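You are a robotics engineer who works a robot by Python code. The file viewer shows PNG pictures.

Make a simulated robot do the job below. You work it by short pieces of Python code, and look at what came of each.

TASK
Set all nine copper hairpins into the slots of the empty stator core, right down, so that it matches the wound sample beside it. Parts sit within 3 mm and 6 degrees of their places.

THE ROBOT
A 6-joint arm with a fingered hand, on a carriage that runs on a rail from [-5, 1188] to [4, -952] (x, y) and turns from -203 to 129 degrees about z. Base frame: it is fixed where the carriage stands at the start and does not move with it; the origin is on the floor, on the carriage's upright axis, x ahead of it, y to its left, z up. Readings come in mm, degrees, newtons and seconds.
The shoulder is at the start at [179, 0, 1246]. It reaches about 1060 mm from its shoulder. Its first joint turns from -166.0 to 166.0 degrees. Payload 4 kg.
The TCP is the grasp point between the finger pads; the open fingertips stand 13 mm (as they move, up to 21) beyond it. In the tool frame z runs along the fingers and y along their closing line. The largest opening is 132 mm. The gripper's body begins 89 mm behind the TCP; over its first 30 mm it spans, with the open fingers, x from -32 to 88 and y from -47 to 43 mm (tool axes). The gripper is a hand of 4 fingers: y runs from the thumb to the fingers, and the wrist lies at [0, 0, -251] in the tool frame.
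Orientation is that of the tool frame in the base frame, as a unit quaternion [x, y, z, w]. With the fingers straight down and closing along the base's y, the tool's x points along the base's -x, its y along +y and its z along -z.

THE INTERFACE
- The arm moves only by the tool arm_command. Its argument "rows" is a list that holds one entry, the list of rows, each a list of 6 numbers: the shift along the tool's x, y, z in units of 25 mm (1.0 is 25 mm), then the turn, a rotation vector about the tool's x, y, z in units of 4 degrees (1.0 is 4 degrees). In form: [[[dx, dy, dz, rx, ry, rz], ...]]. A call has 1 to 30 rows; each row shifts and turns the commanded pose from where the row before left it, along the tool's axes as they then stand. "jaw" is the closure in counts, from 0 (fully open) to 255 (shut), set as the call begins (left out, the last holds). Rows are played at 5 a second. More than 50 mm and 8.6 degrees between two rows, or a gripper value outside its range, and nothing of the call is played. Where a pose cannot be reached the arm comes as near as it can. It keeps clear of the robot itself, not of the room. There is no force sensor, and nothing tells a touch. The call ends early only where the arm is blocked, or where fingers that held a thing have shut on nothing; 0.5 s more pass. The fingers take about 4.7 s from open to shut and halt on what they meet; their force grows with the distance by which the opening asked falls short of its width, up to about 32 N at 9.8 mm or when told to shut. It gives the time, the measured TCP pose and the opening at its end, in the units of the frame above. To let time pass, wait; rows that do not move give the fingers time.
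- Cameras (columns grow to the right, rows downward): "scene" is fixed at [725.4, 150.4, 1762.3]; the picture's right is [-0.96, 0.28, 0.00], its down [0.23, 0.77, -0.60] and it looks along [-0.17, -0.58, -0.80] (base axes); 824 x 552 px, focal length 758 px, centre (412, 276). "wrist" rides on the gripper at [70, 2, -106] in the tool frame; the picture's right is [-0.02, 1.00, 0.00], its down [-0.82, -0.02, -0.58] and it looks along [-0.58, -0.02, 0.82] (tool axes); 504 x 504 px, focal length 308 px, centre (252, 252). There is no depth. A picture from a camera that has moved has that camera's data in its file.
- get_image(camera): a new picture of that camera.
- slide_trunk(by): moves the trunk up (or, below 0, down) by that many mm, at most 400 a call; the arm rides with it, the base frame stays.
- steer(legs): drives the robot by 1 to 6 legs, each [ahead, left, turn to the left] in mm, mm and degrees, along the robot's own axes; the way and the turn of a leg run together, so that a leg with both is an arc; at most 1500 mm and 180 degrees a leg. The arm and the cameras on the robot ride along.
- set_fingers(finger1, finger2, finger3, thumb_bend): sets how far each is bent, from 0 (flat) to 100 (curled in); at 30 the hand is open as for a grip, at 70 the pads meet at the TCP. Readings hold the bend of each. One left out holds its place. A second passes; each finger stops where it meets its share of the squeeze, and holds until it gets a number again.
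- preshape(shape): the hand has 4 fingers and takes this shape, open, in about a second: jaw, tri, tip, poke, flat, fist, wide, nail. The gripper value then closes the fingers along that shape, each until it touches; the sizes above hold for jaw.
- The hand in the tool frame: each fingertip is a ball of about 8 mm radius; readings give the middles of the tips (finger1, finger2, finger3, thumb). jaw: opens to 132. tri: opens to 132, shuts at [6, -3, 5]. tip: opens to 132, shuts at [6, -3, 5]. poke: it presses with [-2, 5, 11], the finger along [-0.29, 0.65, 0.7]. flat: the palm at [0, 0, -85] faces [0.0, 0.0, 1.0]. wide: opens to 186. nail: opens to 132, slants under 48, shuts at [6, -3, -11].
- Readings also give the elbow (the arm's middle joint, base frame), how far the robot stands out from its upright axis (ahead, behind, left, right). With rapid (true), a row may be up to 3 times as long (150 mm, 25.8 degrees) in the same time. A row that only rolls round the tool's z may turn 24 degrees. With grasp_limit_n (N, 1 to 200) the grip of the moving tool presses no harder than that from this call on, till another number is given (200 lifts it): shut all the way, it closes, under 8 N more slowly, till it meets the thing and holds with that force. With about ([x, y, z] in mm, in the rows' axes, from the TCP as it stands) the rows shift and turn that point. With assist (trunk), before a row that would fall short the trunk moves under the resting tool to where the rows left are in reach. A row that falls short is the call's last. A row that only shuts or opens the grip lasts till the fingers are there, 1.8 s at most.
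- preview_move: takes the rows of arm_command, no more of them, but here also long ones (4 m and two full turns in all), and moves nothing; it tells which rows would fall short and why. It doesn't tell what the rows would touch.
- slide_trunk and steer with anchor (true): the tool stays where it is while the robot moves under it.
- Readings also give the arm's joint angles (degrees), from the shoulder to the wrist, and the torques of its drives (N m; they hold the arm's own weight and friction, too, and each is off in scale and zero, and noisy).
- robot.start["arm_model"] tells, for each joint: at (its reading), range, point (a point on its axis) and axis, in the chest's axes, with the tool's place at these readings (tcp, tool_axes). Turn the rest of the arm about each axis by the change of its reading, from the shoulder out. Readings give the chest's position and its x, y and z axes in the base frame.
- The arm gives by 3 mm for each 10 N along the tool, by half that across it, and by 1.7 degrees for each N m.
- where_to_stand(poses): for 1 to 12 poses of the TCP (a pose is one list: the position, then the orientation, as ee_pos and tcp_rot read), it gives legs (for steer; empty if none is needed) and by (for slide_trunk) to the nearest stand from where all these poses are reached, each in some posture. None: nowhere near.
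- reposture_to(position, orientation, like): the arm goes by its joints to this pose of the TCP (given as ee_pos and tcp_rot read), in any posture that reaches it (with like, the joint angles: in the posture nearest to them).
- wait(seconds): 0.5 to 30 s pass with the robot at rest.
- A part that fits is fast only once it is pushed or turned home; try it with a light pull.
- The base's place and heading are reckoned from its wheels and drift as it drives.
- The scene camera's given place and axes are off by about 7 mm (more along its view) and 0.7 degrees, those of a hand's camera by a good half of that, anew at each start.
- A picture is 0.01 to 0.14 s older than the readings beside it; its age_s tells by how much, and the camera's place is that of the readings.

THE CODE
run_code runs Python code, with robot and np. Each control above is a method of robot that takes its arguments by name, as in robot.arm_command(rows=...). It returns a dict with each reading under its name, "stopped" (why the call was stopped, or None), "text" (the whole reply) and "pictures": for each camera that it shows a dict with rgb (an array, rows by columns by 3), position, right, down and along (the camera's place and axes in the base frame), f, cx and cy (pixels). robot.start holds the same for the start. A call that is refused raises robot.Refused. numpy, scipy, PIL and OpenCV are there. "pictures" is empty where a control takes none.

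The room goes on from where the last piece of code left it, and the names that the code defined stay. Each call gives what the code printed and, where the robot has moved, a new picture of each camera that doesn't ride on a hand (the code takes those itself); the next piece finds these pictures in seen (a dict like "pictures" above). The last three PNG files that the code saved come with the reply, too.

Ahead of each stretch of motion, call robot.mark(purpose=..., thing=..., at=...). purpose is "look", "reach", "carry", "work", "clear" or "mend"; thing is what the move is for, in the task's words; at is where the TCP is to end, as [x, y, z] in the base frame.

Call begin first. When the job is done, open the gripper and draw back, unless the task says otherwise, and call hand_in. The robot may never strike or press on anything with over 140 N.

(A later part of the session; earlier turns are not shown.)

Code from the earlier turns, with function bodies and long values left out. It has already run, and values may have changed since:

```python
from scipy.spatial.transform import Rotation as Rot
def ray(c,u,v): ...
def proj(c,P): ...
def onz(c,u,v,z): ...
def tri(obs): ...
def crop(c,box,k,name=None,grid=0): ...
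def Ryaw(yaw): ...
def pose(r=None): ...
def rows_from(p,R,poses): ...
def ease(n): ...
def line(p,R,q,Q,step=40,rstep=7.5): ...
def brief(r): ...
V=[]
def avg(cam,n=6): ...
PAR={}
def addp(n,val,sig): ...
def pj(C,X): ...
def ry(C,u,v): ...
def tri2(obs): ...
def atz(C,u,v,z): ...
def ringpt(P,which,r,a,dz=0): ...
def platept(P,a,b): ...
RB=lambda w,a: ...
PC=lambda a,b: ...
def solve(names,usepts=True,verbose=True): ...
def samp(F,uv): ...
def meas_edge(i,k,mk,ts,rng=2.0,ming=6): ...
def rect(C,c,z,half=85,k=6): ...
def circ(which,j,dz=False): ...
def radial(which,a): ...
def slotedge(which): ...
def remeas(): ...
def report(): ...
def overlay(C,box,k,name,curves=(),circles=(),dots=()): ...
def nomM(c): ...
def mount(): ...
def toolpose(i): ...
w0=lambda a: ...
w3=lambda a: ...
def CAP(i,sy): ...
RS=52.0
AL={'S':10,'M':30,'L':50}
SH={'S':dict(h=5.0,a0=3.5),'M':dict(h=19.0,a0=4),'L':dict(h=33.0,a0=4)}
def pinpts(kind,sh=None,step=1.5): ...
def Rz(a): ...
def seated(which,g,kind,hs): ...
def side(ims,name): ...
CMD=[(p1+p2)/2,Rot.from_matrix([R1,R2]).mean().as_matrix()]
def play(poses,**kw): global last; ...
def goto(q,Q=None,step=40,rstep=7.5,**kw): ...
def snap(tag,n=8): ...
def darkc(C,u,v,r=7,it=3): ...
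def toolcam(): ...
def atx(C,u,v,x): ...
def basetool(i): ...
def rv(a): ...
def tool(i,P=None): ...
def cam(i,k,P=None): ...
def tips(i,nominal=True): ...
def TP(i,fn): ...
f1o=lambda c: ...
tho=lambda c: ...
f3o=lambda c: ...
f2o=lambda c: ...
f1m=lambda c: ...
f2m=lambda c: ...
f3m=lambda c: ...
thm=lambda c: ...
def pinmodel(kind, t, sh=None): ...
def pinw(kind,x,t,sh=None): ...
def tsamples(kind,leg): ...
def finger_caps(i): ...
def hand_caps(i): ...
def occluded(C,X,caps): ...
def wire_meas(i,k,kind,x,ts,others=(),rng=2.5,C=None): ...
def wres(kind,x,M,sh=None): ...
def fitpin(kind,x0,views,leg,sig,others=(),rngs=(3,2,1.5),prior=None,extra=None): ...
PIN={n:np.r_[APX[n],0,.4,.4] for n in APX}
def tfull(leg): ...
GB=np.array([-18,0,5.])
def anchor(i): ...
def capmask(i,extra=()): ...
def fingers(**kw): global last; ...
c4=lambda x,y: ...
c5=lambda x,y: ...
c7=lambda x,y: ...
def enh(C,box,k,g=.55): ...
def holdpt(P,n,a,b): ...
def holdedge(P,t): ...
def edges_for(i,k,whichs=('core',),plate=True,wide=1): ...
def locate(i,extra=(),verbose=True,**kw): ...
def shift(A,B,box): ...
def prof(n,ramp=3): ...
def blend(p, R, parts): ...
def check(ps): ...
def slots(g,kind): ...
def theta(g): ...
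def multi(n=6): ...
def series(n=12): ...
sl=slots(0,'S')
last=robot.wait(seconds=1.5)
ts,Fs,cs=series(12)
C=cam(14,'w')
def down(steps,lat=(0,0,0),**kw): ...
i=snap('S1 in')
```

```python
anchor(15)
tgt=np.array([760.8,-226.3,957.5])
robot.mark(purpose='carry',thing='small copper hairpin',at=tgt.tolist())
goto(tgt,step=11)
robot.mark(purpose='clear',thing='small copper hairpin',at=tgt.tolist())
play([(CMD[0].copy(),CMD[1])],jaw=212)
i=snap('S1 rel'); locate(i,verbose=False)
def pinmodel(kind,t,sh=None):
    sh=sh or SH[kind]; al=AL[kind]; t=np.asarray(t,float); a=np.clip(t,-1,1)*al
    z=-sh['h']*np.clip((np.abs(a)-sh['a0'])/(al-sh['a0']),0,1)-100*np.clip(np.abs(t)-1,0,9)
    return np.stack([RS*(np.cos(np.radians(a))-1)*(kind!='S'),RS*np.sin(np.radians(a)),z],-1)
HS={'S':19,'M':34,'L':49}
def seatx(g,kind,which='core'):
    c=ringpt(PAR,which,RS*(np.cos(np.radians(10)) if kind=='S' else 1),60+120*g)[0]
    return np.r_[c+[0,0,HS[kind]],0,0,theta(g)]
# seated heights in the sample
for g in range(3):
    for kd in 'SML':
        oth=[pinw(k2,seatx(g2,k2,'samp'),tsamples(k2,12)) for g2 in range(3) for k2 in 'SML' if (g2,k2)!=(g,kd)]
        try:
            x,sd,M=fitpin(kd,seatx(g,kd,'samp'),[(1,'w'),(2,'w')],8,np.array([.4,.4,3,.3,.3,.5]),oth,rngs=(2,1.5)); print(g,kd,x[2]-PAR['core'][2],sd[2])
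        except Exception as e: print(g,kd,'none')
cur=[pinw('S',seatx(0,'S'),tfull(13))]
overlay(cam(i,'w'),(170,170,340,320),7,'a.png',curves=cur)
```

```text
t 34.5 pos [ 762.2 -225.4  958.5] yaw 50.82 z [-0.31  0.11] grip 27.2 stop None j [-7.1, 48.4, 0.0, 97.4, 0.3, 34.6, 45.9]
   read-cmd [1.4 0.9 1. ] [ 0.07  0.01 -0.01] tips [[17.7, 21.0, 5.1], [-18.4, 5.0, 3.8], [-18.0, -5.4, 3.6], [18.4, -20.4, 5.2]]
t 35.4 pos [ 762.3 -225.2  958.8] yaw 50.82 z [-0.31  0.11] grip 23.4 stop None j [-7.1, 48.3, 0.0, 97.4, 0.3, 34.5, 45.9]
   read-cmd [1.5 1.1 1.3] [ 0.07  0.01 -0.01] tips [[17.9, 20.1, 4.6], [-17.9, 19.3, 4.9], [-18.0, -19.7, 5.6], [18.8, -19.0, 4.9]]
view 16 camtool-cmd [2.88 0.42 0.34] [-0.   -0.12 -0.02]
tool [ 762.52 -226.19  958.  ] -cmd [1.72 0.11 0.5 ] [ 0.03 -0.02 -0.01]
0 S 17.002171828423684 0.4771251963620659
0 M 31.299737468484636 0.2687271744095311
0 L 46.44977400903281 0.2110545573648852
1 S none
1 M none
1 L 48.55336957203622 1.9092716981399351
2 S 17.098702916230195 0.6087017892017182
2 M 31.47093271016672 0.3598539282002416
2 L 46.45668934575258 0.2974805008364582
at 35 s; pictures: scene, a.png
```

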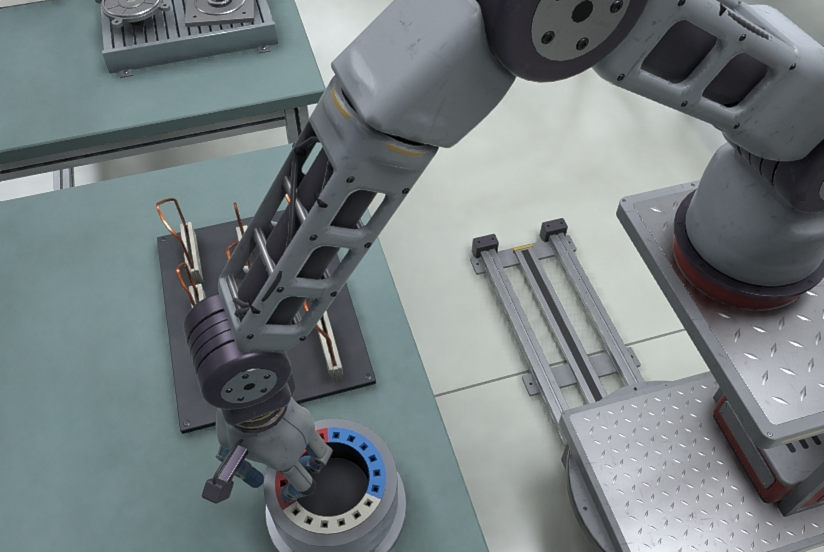

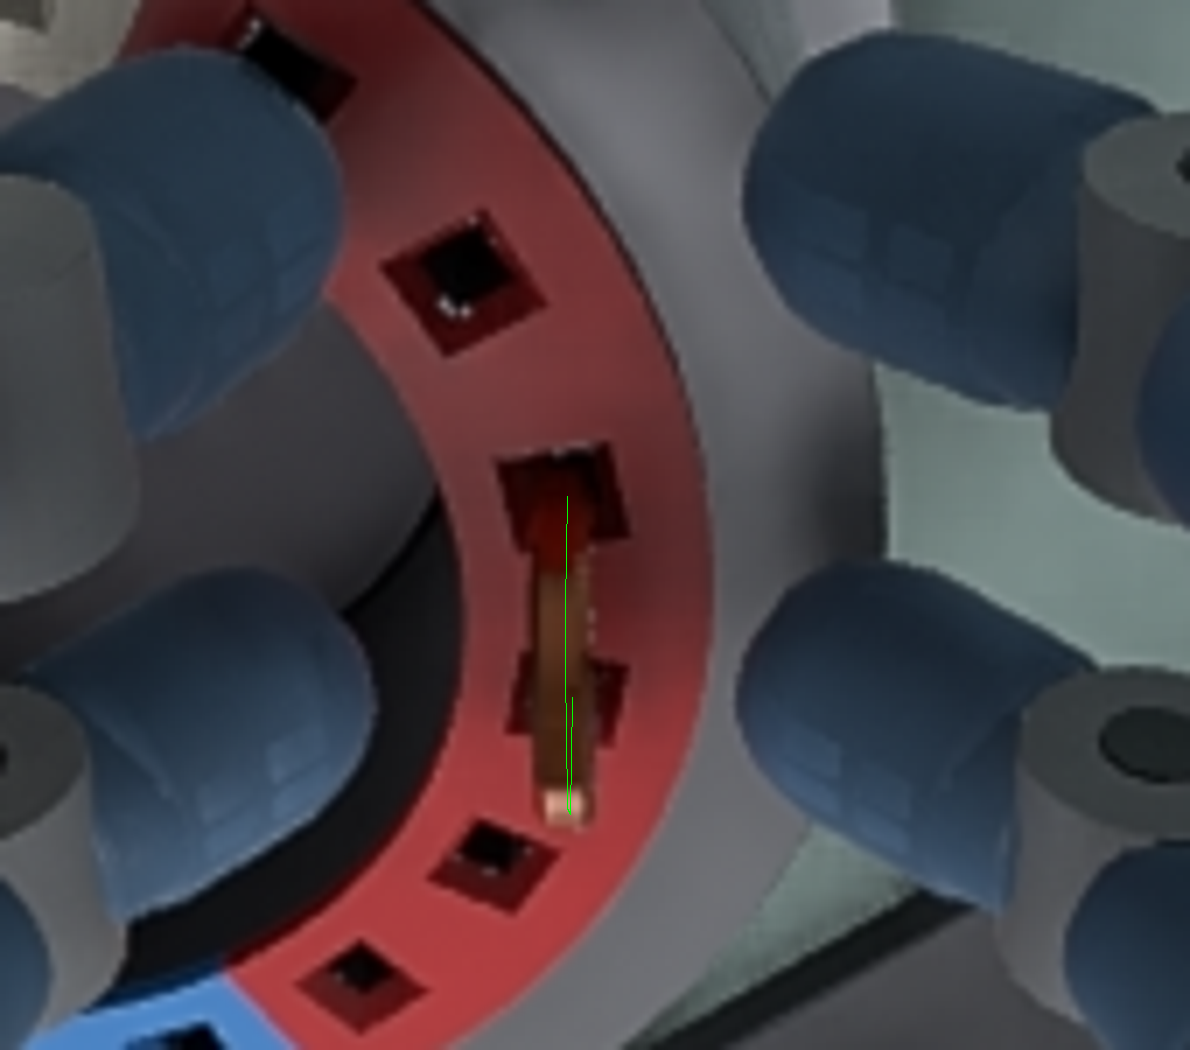

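```python
HS={'S':16.6,'M':31.4,'L':46.4}
TC=toolcam(); print('mid joints',atx(TC,856/2,489/2,28),atx(TC,717/2,663/2,-8),atx(TC,601/2,552/2,-9.4))
def rotvec_to(Q,R=None,long=0):
    R=CMD[1] if R is None else R
    w_=np.degrees(Rot.from_matrix(Q@R.T).as_rotvec())
    if long: w_=w_*(1-360/np.linalg.norm(w_))
    return w_
def transfer(tgt,Q,zc,nup=5,ndn=6,ov=2,vmax=38,rmax=8.2,ramp=3):
    d=np.array(tgt)-CMD[0]; w_=rotvec_to(Q); n=4
    while True:
        m=np.diff(np.r_[0,prof(n,ramp)]).max()
        if m*np.linalg.norm(d[:2])<=vmax and m*np.linalg.norm(w_)<=rmax: break
        n+=1
    a=nup-ov
    return blend(CMD[0],CMD[1],[(0,nup,[0,0,zc-CMD[0][2]],[0,0,0],2),(a,n,[d[0],d[1],0],w_,ramp),(a+n-ov,ndn,[0,0,tgt[2]-zc],[0,0,0],2.5)])
def hcaps(p,R,half):
    out=[]
    for x0,sg,a in zip([18,-18,-18,18],[1,1,-1,-1],half):
        u=(a-21)/53; th=(x0>0 and sg<0)
        J=[(a,5.5),((30.5+40*u,-14.6) if th else (36.3+36*u,-11.3-6*u)),((48+17*u,-40) if th else (52+15*u,-33)),(42,-85)]
        J=[p+R@np.array([x0,sg*j[0],j[1]]) for j in J]; out+=[(J[0],J[1],9),(J[1],J[2],10.5),(J[2],J[3],12)]
    return out
WORLD={n:PIN[n].copy() for n in PIN}; WORLD['S1']=seatx(0,'S'); SEATED={'S1'}
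def clearance(ps,half=(20,)*4,skip=(),held=None):
    best={}; prev=(CMD[0],CMD[1])
    for q,Q in ps:
        for u in (.33,.66,1):
            p=prev[0]+(q-prev[0])*u; R=rv(u*rotvec_to(Q,prev[1]))@prev[1]; caps=hcaps(p,R,half)
            for n,x in WORLD.items():
                if n in skip: continue
                X=pinw(n[0],x,tsamples(n[0],14 if n in SEATED else 58))
                for a,b,r in caps:
                    t=np.clip((X-a)@(b-a)/((b-a)@(b-a)),0,1); dd=np.linalg.norm(X-a-t[:,None]*(b-a),axis=1).min()-r-2
                    best[n]=min(best.get(n,999),dd)
                if held is not None:
                    best['held-'+n]=min(best.get('held-'+n,999),np.linalg.norm(X[:,None]-(p+held@R.T)[None],axis=2).min()-4)
        prev=(q,Q)
    print('clearance',{n:round(float(v),1) for n,v in best.items() if v<30})
    return min(best.values())
def holder(n): return holdpt(PAR,n,0,0)[0]
anchor(16)
Q=Ryaw(90.3); c=holder('S2'); print(c,PIN['S2'])
g=np.array([c[0],c[1]-.3,954.9-7.5])-Q@GB
ps=transfer(g,Q,1022); check(ps); assert clearance(ps)>4
robot.mark(purpose='reach',thing='small copper hairpin',at=g.round(1).tolist())
play(ps)
i=snap('S2 at'); locate(i,verbose=False)
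def curves(): return [pinw(n[0],x,tfull(12 if n in SEATED else 58)) for n,x in WORLD.items()]
overlay(cam(i,'w'),(0,0,504,504),2,'a.png',curves=curves(),dots=[tips(i)])
side([overlay(cam(j,'w'),(205,150,295,320),6,None,circles=[(x,8) for x in tips(j)],dots=[tips(j)],curves=curves()) for j in (i,)],'b.png')
```

```text
mid joints [ 28.    46.89 -43.61] [ -8.    36.4  -41.03] [ -9.4   21.26 -10.69]
[ 672.53 -528.28  891.88] [ 672.51 -528.98  956.11   -0.43   -1.68   -0.93]
18 rows; max 35.72087187077513 4.727617098365283
every row is in reach
clearance {'L1': 22.2, 'S2': 9.1, 'L2': 29.5, 'S1': 8.4}
t 39.4 pos [ 670.8 -507.6  951.4] yaw 90.16 z [-0.32  0.32] grip 23.4 stop None j [23.2, 44.8, 0.0, 107.9, 0.3, 27.6, -23.8]
   read-cmd [-1.64  2.98 -1.  ] [ 0.32  0.33 -0.14] tips [[17.8, 19.0, 5.9], [-18.1, 19.3, 4.9], [-17.9, -20.4, 4.8], [18.8, -19.0, 4.9]]
view 17 camtool-cmd [-1.61  2.45 -1.36] [ 0.32  0.09 -0.07]
tool [ 670.33 -507.98  950.93] -cmd [-2.11  2.6  -1.47] [ 0.29  0.23 -0.13]
at 39 s; pictures: scene, a.png, b.png
```

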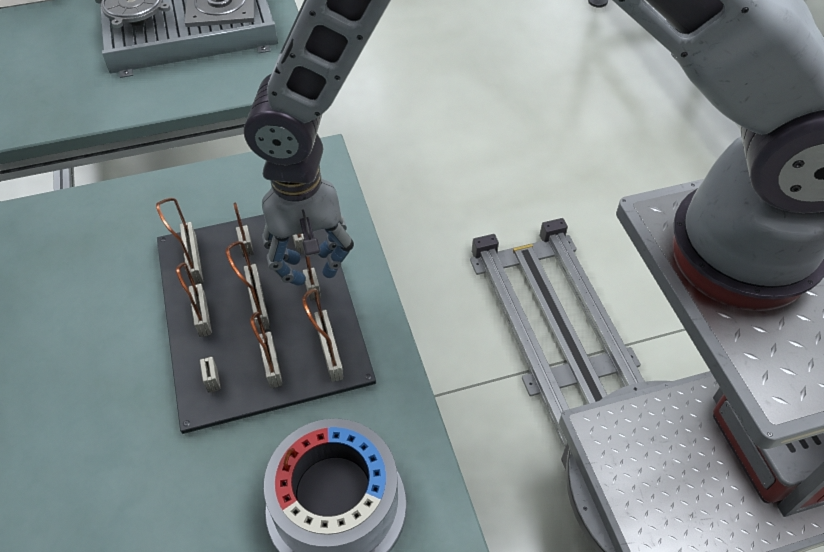

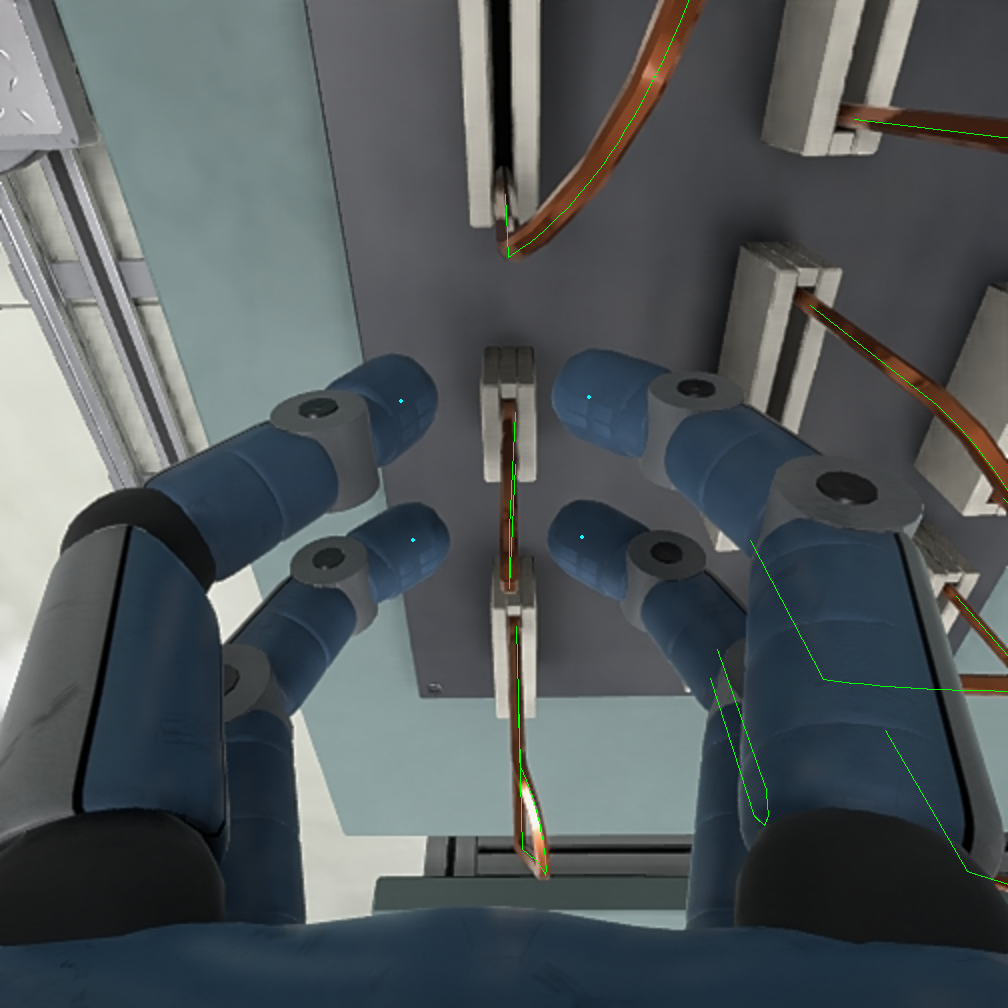

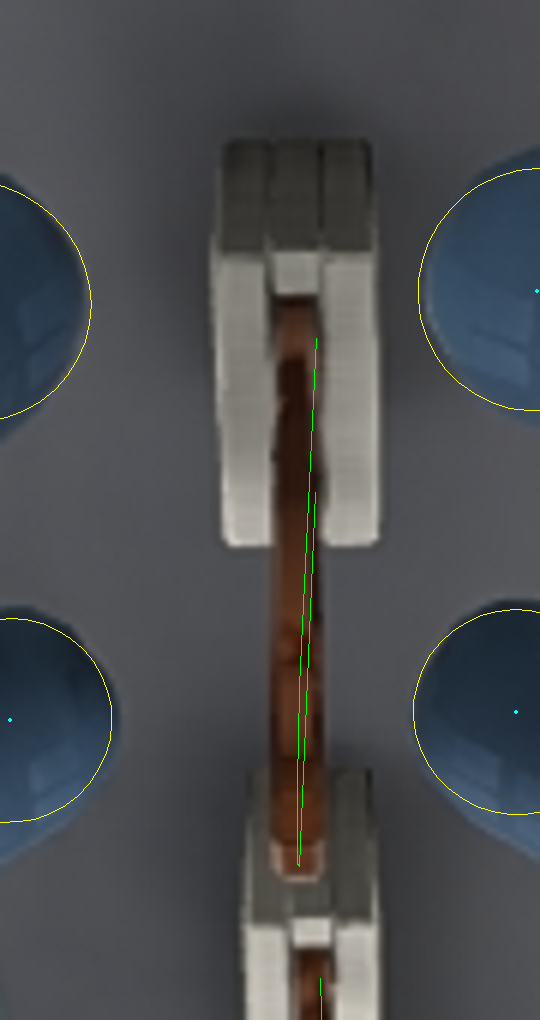

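```python
anchor(17)
g=np.array([672.5,-510.2,951.0])
robot.mark(purpose='reach',thing='small copper hairpin',at=g.tolist())
goto(g)
r=fingers(finger2=71.5,finger3=71.5)
ts,Fs,cs=series(6)
print([shift(Fs[0],F,(183,268,205,286)).round(2).tolist() for F in Fs])
i=snap('S2 grip'); locate(i,verbose=False)
side([enh(V[j]['w'],(215,160,285,320),6) for j in (13,17,18)],'a.png')
```

```text
t 39.9 pos [ 672.3 -509.8  953.4] yaw 90.16 z [-0.32  0.32] grip 23.4 stop None j [23.3, 44.9, 0.0, 107.6, 0.3, 27.9, -23.9]
   read-cmd [-0.2  0.4  2.4] [ 0.03  0.09 -0.  ] tips [[17.8, 19.0, 5.9], [-18.1, 19.3, 4.9], [-17.9, -20.4, 4.8], [18.8, -19.0, 4.9]]
t 40.7 pos [ 672.3 -509.7  953.5] yaw 90.16 z [-0.32  0.32] grip 23.4 stop None j [23.3, 44.9, 0.0, 107.6, 0.3, 27.9, -23.9]
   bend [63.0, 71.0, 70.0, 63.0] tips [[17.8, 19.0, 5.9], [-18.2, 7.4, 3.8], [-17.7, -7.4, 4.9], [18.8, -19.0, 4.9]]
[[0.0, -0.0], [0.01, -0.01], [0.02, -0.02], [0.02, -0.0], [0.01, -0.01], [0.01, -0.01]]
view 18 camtool-cmd [-0.1  -0.26  2.59] [-0.09 -0.11  0.08]
tool [ 672.14 -509.58  952.08] -cmd [-0.36  0.62  1.08] [-0.01 -0.01 -0.01]
at 41 s; pictures: scene, a.png
```

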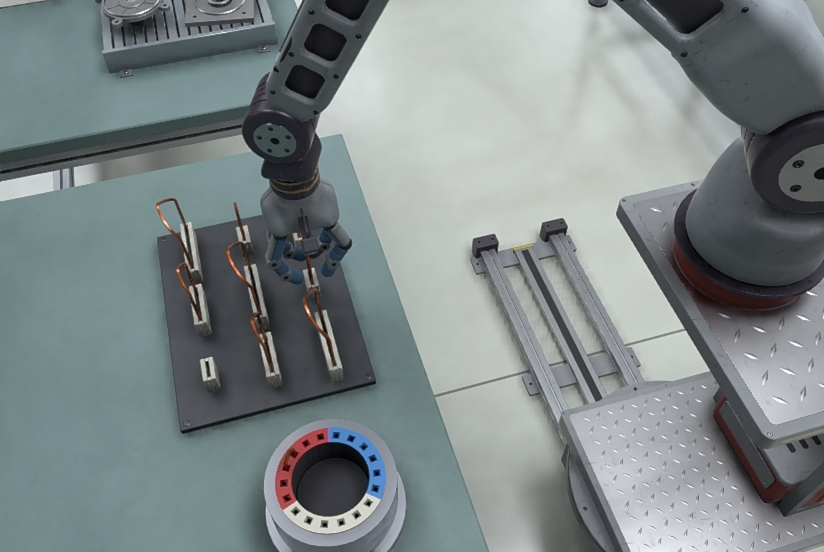

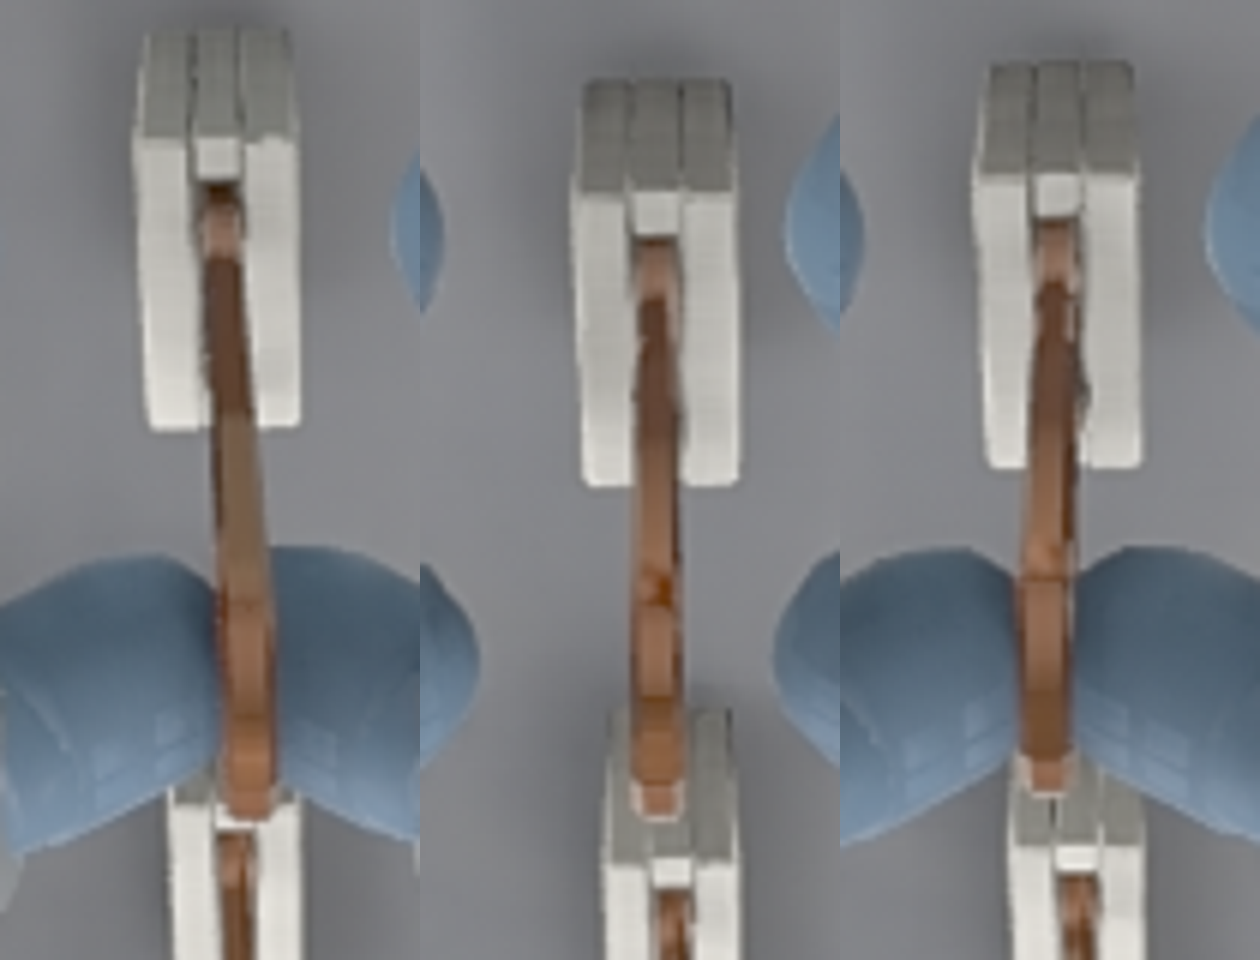

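```python
anchor(18)
robot.mark(purpose='carry',thing='small copper hairpin',at=(CMD[0]+[0,0,24]).round(1).tolist())
goto(CMD[0]+[.4,-.3,24],step=9)
ts,Fs,cs=series(6)
print([shift(Fs[0],F,(183,268,205,286)).round(2).tolist() for F in Fs])
i=snap('S2 lift'); locate(i,verbose=False)
side([enh(V[j]['w'],(215,140,285,320),6) for j in (18,19)],'a.png')
```

```text
t 41.7 pos [ 672.4 -511.7  977.1] yaw 90.16 z [-0.32  0.32] grip 23.4 stop None j [23.4, 42.2, 0.0, 107.6, 0.3, 30.5, -24.0]
   read-cmd [-0.14 -1.82  1.02] [0.04 0.11 0.01] tips [[17.8, 19.0, 5.9], [-18.2, 7.4, 3.8], [-17.7, -7.4, 4.9], [18.8, -19.0, 4.9]]
[[0.0, -0.0], [-0.0, 0.01], [0.01, 0.0], [0.01, 0.01], [0.0, -0.0], [0.03, -0.0]]
view 19 camtool-cmd [-0.54 -2.57  0.47] [-0.13 -0.19  0.03]
tool [ 673.11 -511.29  976.75] -cmd [ 0.57 -1.41  0.68] [-0.06 -0.05 -0.  ]
at 42 s; pictures: scene, a.png
```

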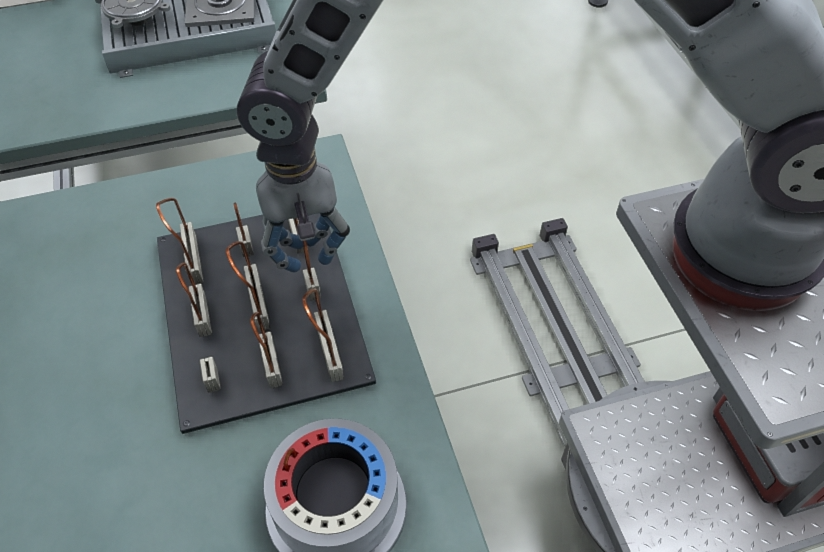

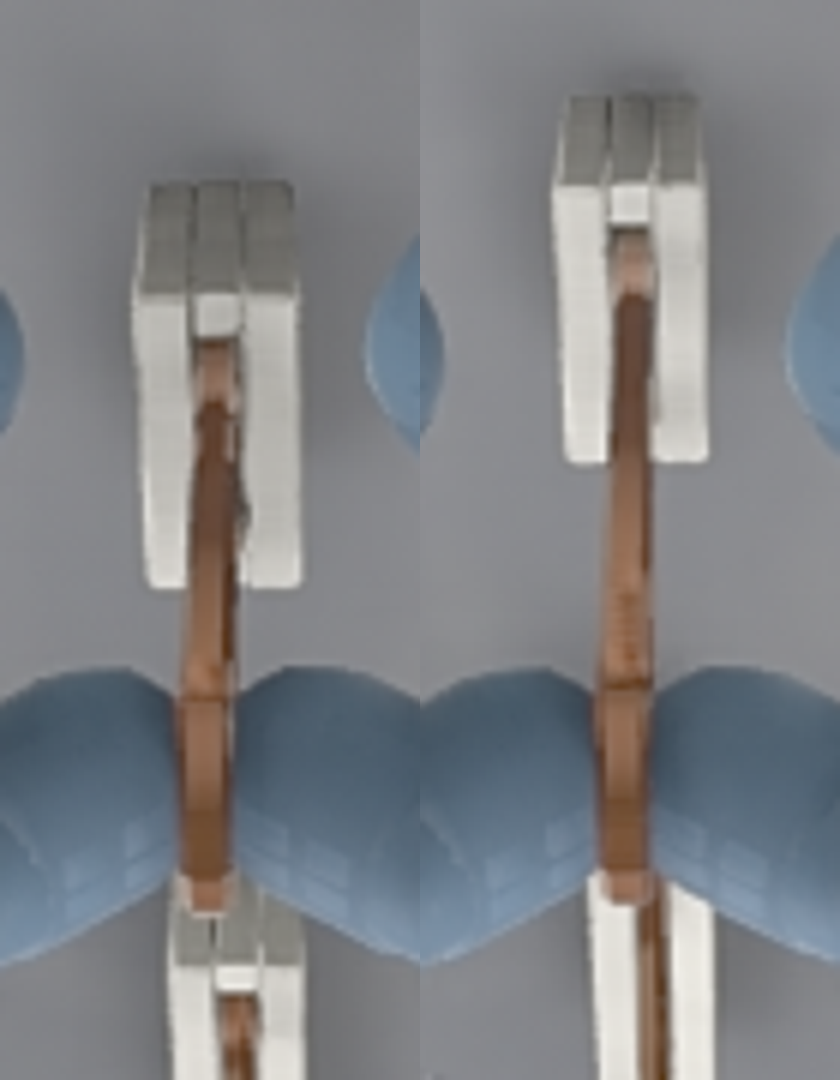

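```python
r=fingers(finger2=75,finger3=75)
ts,Fs,cs=series(6)
print([shift(Fs[0],F,(183,268,205,286)).round(2).tolist() for F in Fs])
i=snap('S2 tight'); locate(i,verbose=False)
for j in (7,13,14,15,19,20):
    C=cam(j,'w'); print(j,np.round([darkc(C,193,277),darkc(C,305,276)],2).tolist())
side([enh(V[j]['w'],(215,140,285,320),6) for j in (14,19,20)],'a.png')
```

```text
t 42.6 pos [ 672.3 -511.7  976.8] yaw 90.16 z [-0.32  0.32] grip 23.4 stop None j [23.4, 42.3, 0.0, 107.5, 0.3, 30.5, -24.0]
   bend [63.0, 72.0, 72.0, 63.0] tips [[17.8, 19.0, 5.9], [-18.1, 4.8, 2.0], [-17.9, -6.1, 2.1], [18.8, -19.0, 4.9]]
[[0.0, -0.0], [-0.0, -0.0], [0.01, -0.01], [-0.01, -0.0], [-0.0, -0.0], [0.01, -0.01]]
view 20 camtool-cmd [-0.63 -2.52  0.15] [-0.11 -0.15  0.02]
tool [ 672.98 -511.37  976.32] -cmd [ 0.44 -1.49  0.24] [ 0.02 -0.05  0.01]
7 [[192.26, 278.17], [306.13, 276.38]]
13 [[196.1, 277.99], [304.87, 275.67]]
14 [[199.37, 278.22], [301.48, 275.8]]
15 [[199.04, 278.07], [302.1, 275.71]]
19 [[191.63, 277.79], [306.56, 275.95]]
20 [[190.26, 279.27], [306.65, 277.41]]
at 43 s; pictures: scene, a.png
```

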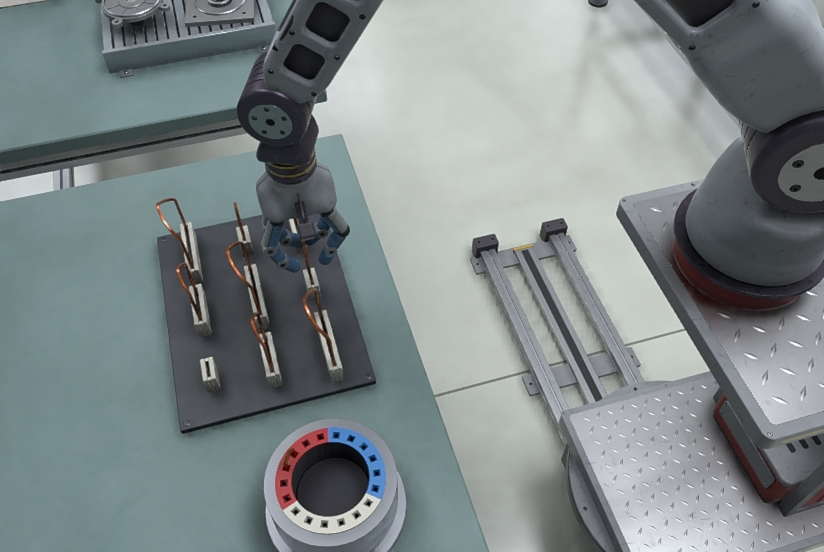

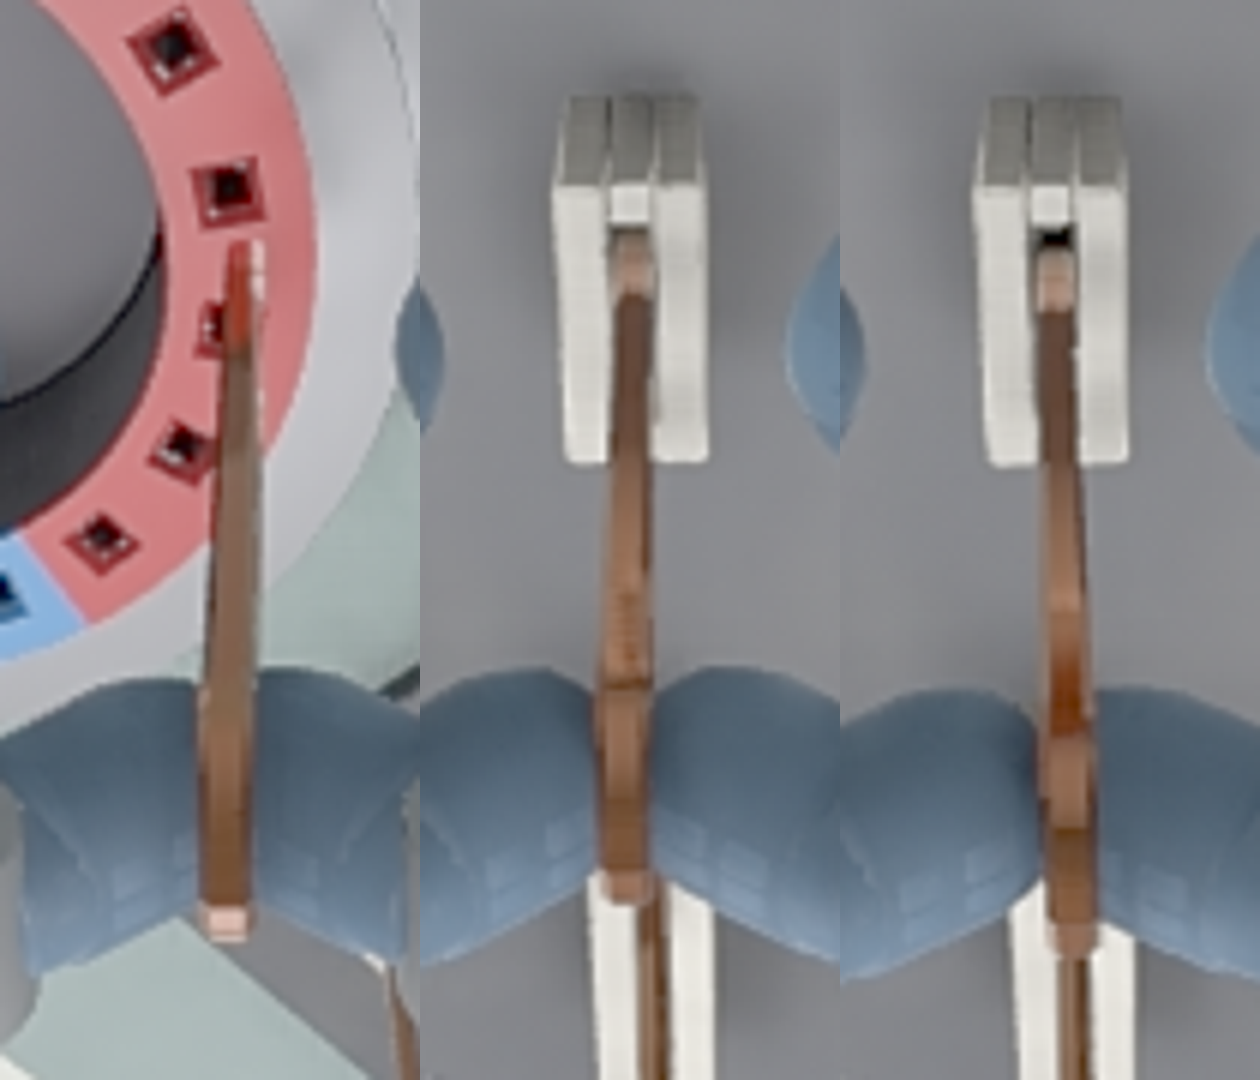

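```python
anchor(20)
def heldpts(kind,apex,tilt=0):
    X=pinmodel(kind,tsamples(kind,92))@rv([0,tilt,0]).T
    return np.array(apex)+np.stack([X[:,1],X[:,0],-X[:,2]],1)
Q=Ryaw(90+theta(1)); tgt=slots(1,'S').mean(0)+[0,0,14]-Q@np.array([-18,1.1,87])
ps=transfer(tgt,Q,1088,nup=8,ndn=6,ov=2,ramp=4,vmax=34); check(ps); assert clearance(ps,skip=['S2'],held=heldpts('S',[-18,1.1,-8.2]))>6
robot.mark(purpose='carry',thing='small copper hairpin',at=tgt.round(1).tolist())
play(ps)
ts,Fs,cs=series(12)
side([enh(dict(F=F),(240,160,264,310),5) for F in Fs],'c.png')
print([shift(Fs[0],F,(183,268,205,286)).round(2).tolist() for F in Fs])
i=snap('S2 hover'); locate(i,verbose=False)
sl=slots(1,'S'); h=tool(i)[0][2]-87-PAR['core'][2]
side([crop(V[i]['w'],(0,0,504,504),2),overlay(cam(i,'w'),(235,155,270,215),16,None,curves=[np.array([x,x+[0,0,h]]) for x in sl],dots=[sl,sl+[0,0,h]])],'a.png')
overlay(cam(i,'s'),(250,400,410,552),6,'b.png',curves=[np.array([x+[0,0,h],x+[0,0,h+88]]) for x in sl],dots=[sl,sl+[0,0,h]])
```

```text
25 rows; max 31.052677634592698 7.0017412175761375
every row is in reach
clearance {'held-L1': 9.6}
t 48.0 pos [ 701.7 -157.4 1041. ] yaw 170.36 z [ 0.09 -0.24] grip 23.4 stop None j [-15.2, 35.8, 0.0, 106.7, -0.3, 37.6, -65.1]
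   read-cmd [-0.1  -0.71 -0.51] [-0.24 -0.1  -0.05] tips [[17.8, 19.0, 5.9], [-18.1, 4.8, 2.0], [-17.7, -4.9, 1.0], [18.8, -19.0, 4.9]]
[[0.0, -0.0], [-0.5, -0.02], [-0.51, -0.02], [-0.5, -0.02], [-0.51, -0.02], [-0.51, -0.02], [-0.51, -0.01], [-0.51, -0.02], [-0.51, -0.02], [-0.5, -0.02], [-0.51, -0.02], [-0.51, -0.02]]
view 21 camtool-cmd [ 0.94 -2.24 -0.99] [-0.03  0.09  0.07]
tool [ 702.72 -158.45 1040.72] -cmd [ 0.92 -1.76 -0.8 ] [-0.12  0.05  0.04]
at 48 s; pictures: scene, c.png, a.png, b.png
```

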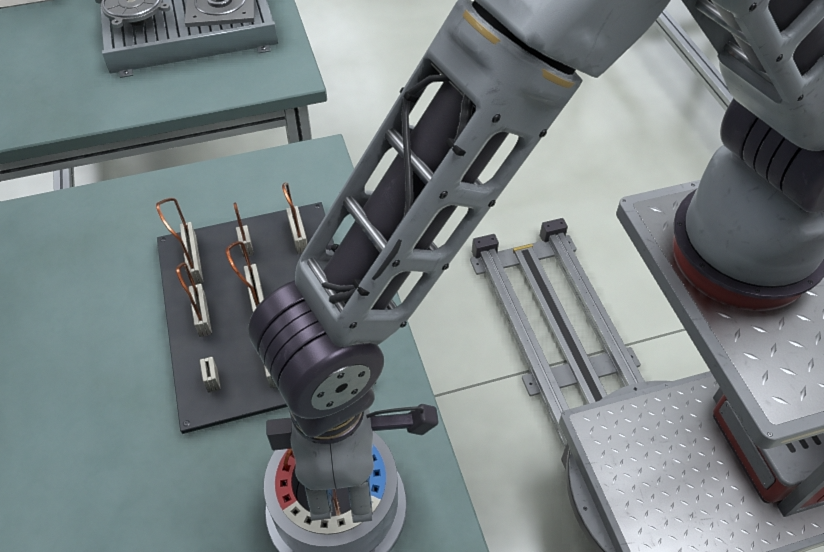

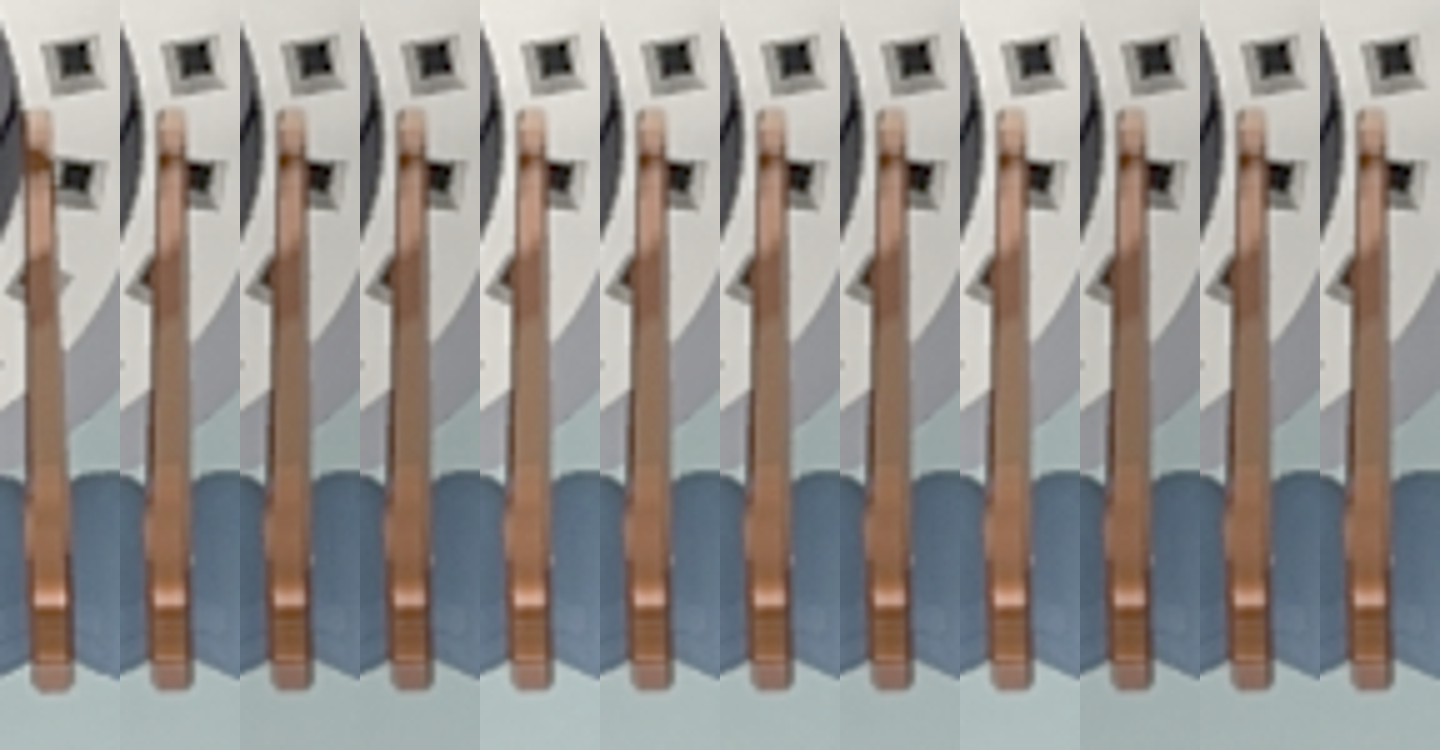

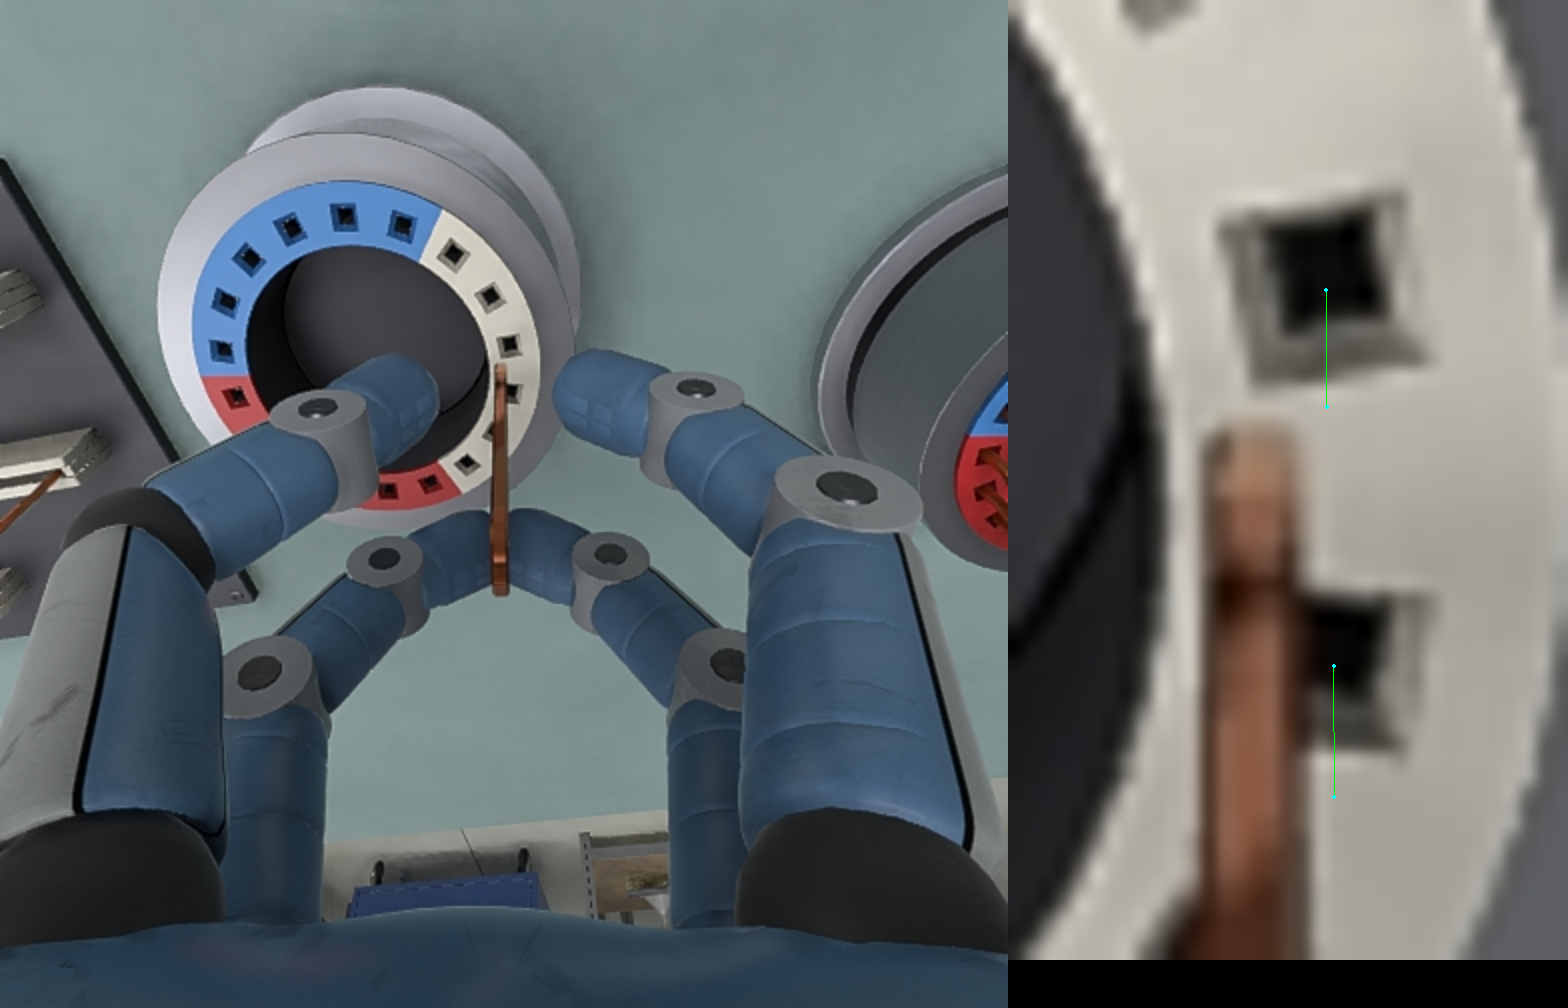

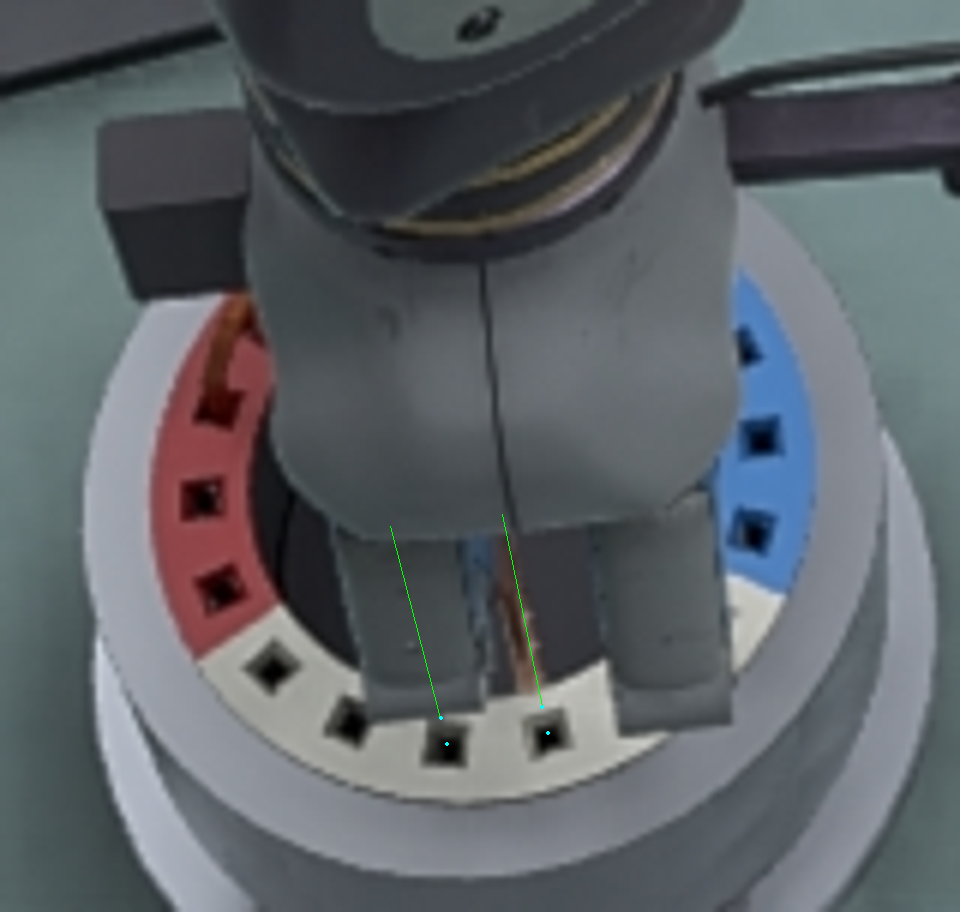

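```python
anchor(21)
robot.mark(purpose='carry',thing='small copper hairpin',at=(CMD[0]+CMD[1]@[1.6,3.1,9]).round(1).tolist())
play(blend(CMD[0],CMD[1],[(0,5,CMD[1]@[1.6,3.1,0]+[0,0,-9],[0,0,0],2.5)]))
ts,Fs,cs=series(12)
side([enh(dict(F=F),(240,160,264,310),5) for F in Fs],'c.png')
print([shift(Fs[0],F,(183,268,205,286)).round(2).tolist() for F in Fs])
i=snap('S2 hover2'); locate(i,verbose=False)
sl=slots(1,'S'); h=tool(i)[0][2]-87-PAR['core'][2]
side([overlay(cam(i,'s'),(300,480,370,540),14,None,curves=[np.array([x+[0,0,h],x+[0,0,h+88]]) for x in sl],dots=[sl,sl+[0,0,h]]),overlay(cam(i,'w'),(235,155,270,215),14,None,curves=[np.array([x,x+[0,0,h]]) for x in sl],dots=[sl,sl+[0,0,h]])],'a.png')
```

```text
t 49.5 pos [ 702.3 -154.9 1031.7] yaw 170.24 z [ 0.09 -0.24] grip 23.4 stop None j [-15.6, 36.8, 0.0, 106.7, -0.3, 36.7, -64.7]
   read-cmd [ 0.64  0.23 -0.01] [-0.12 -0.15 -0.2 ] tips [[17.8, 19.0, 5.9], [-18.1, 4.8, 2.0], [-17.7, -4.9, 1.0], [18.8, -19.0, 4.9]]
[[0.0, 0.0], [-0.53, -0.02], [0.12, -0.01], [0.13, -0.01], [0.11, -0.01], [0.12, -0.01], [0.12, -0.01], [0.11, -0.0], [0.12, -0.0], [0.12, -0.0], [0.12, 0.0], [0.12, -0.0]]
view 22 camtool-cmd [-0.01 -0.4   1.19] [-0.02 -0.08 -0.06]
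tool [ 702.57 -154.76 1031.43] -cmd [ 0.92  0.37 -0.28] [ 0.01 -0.04 -0.04]
at 50 s; pictures: scene, c.png, a.png
```

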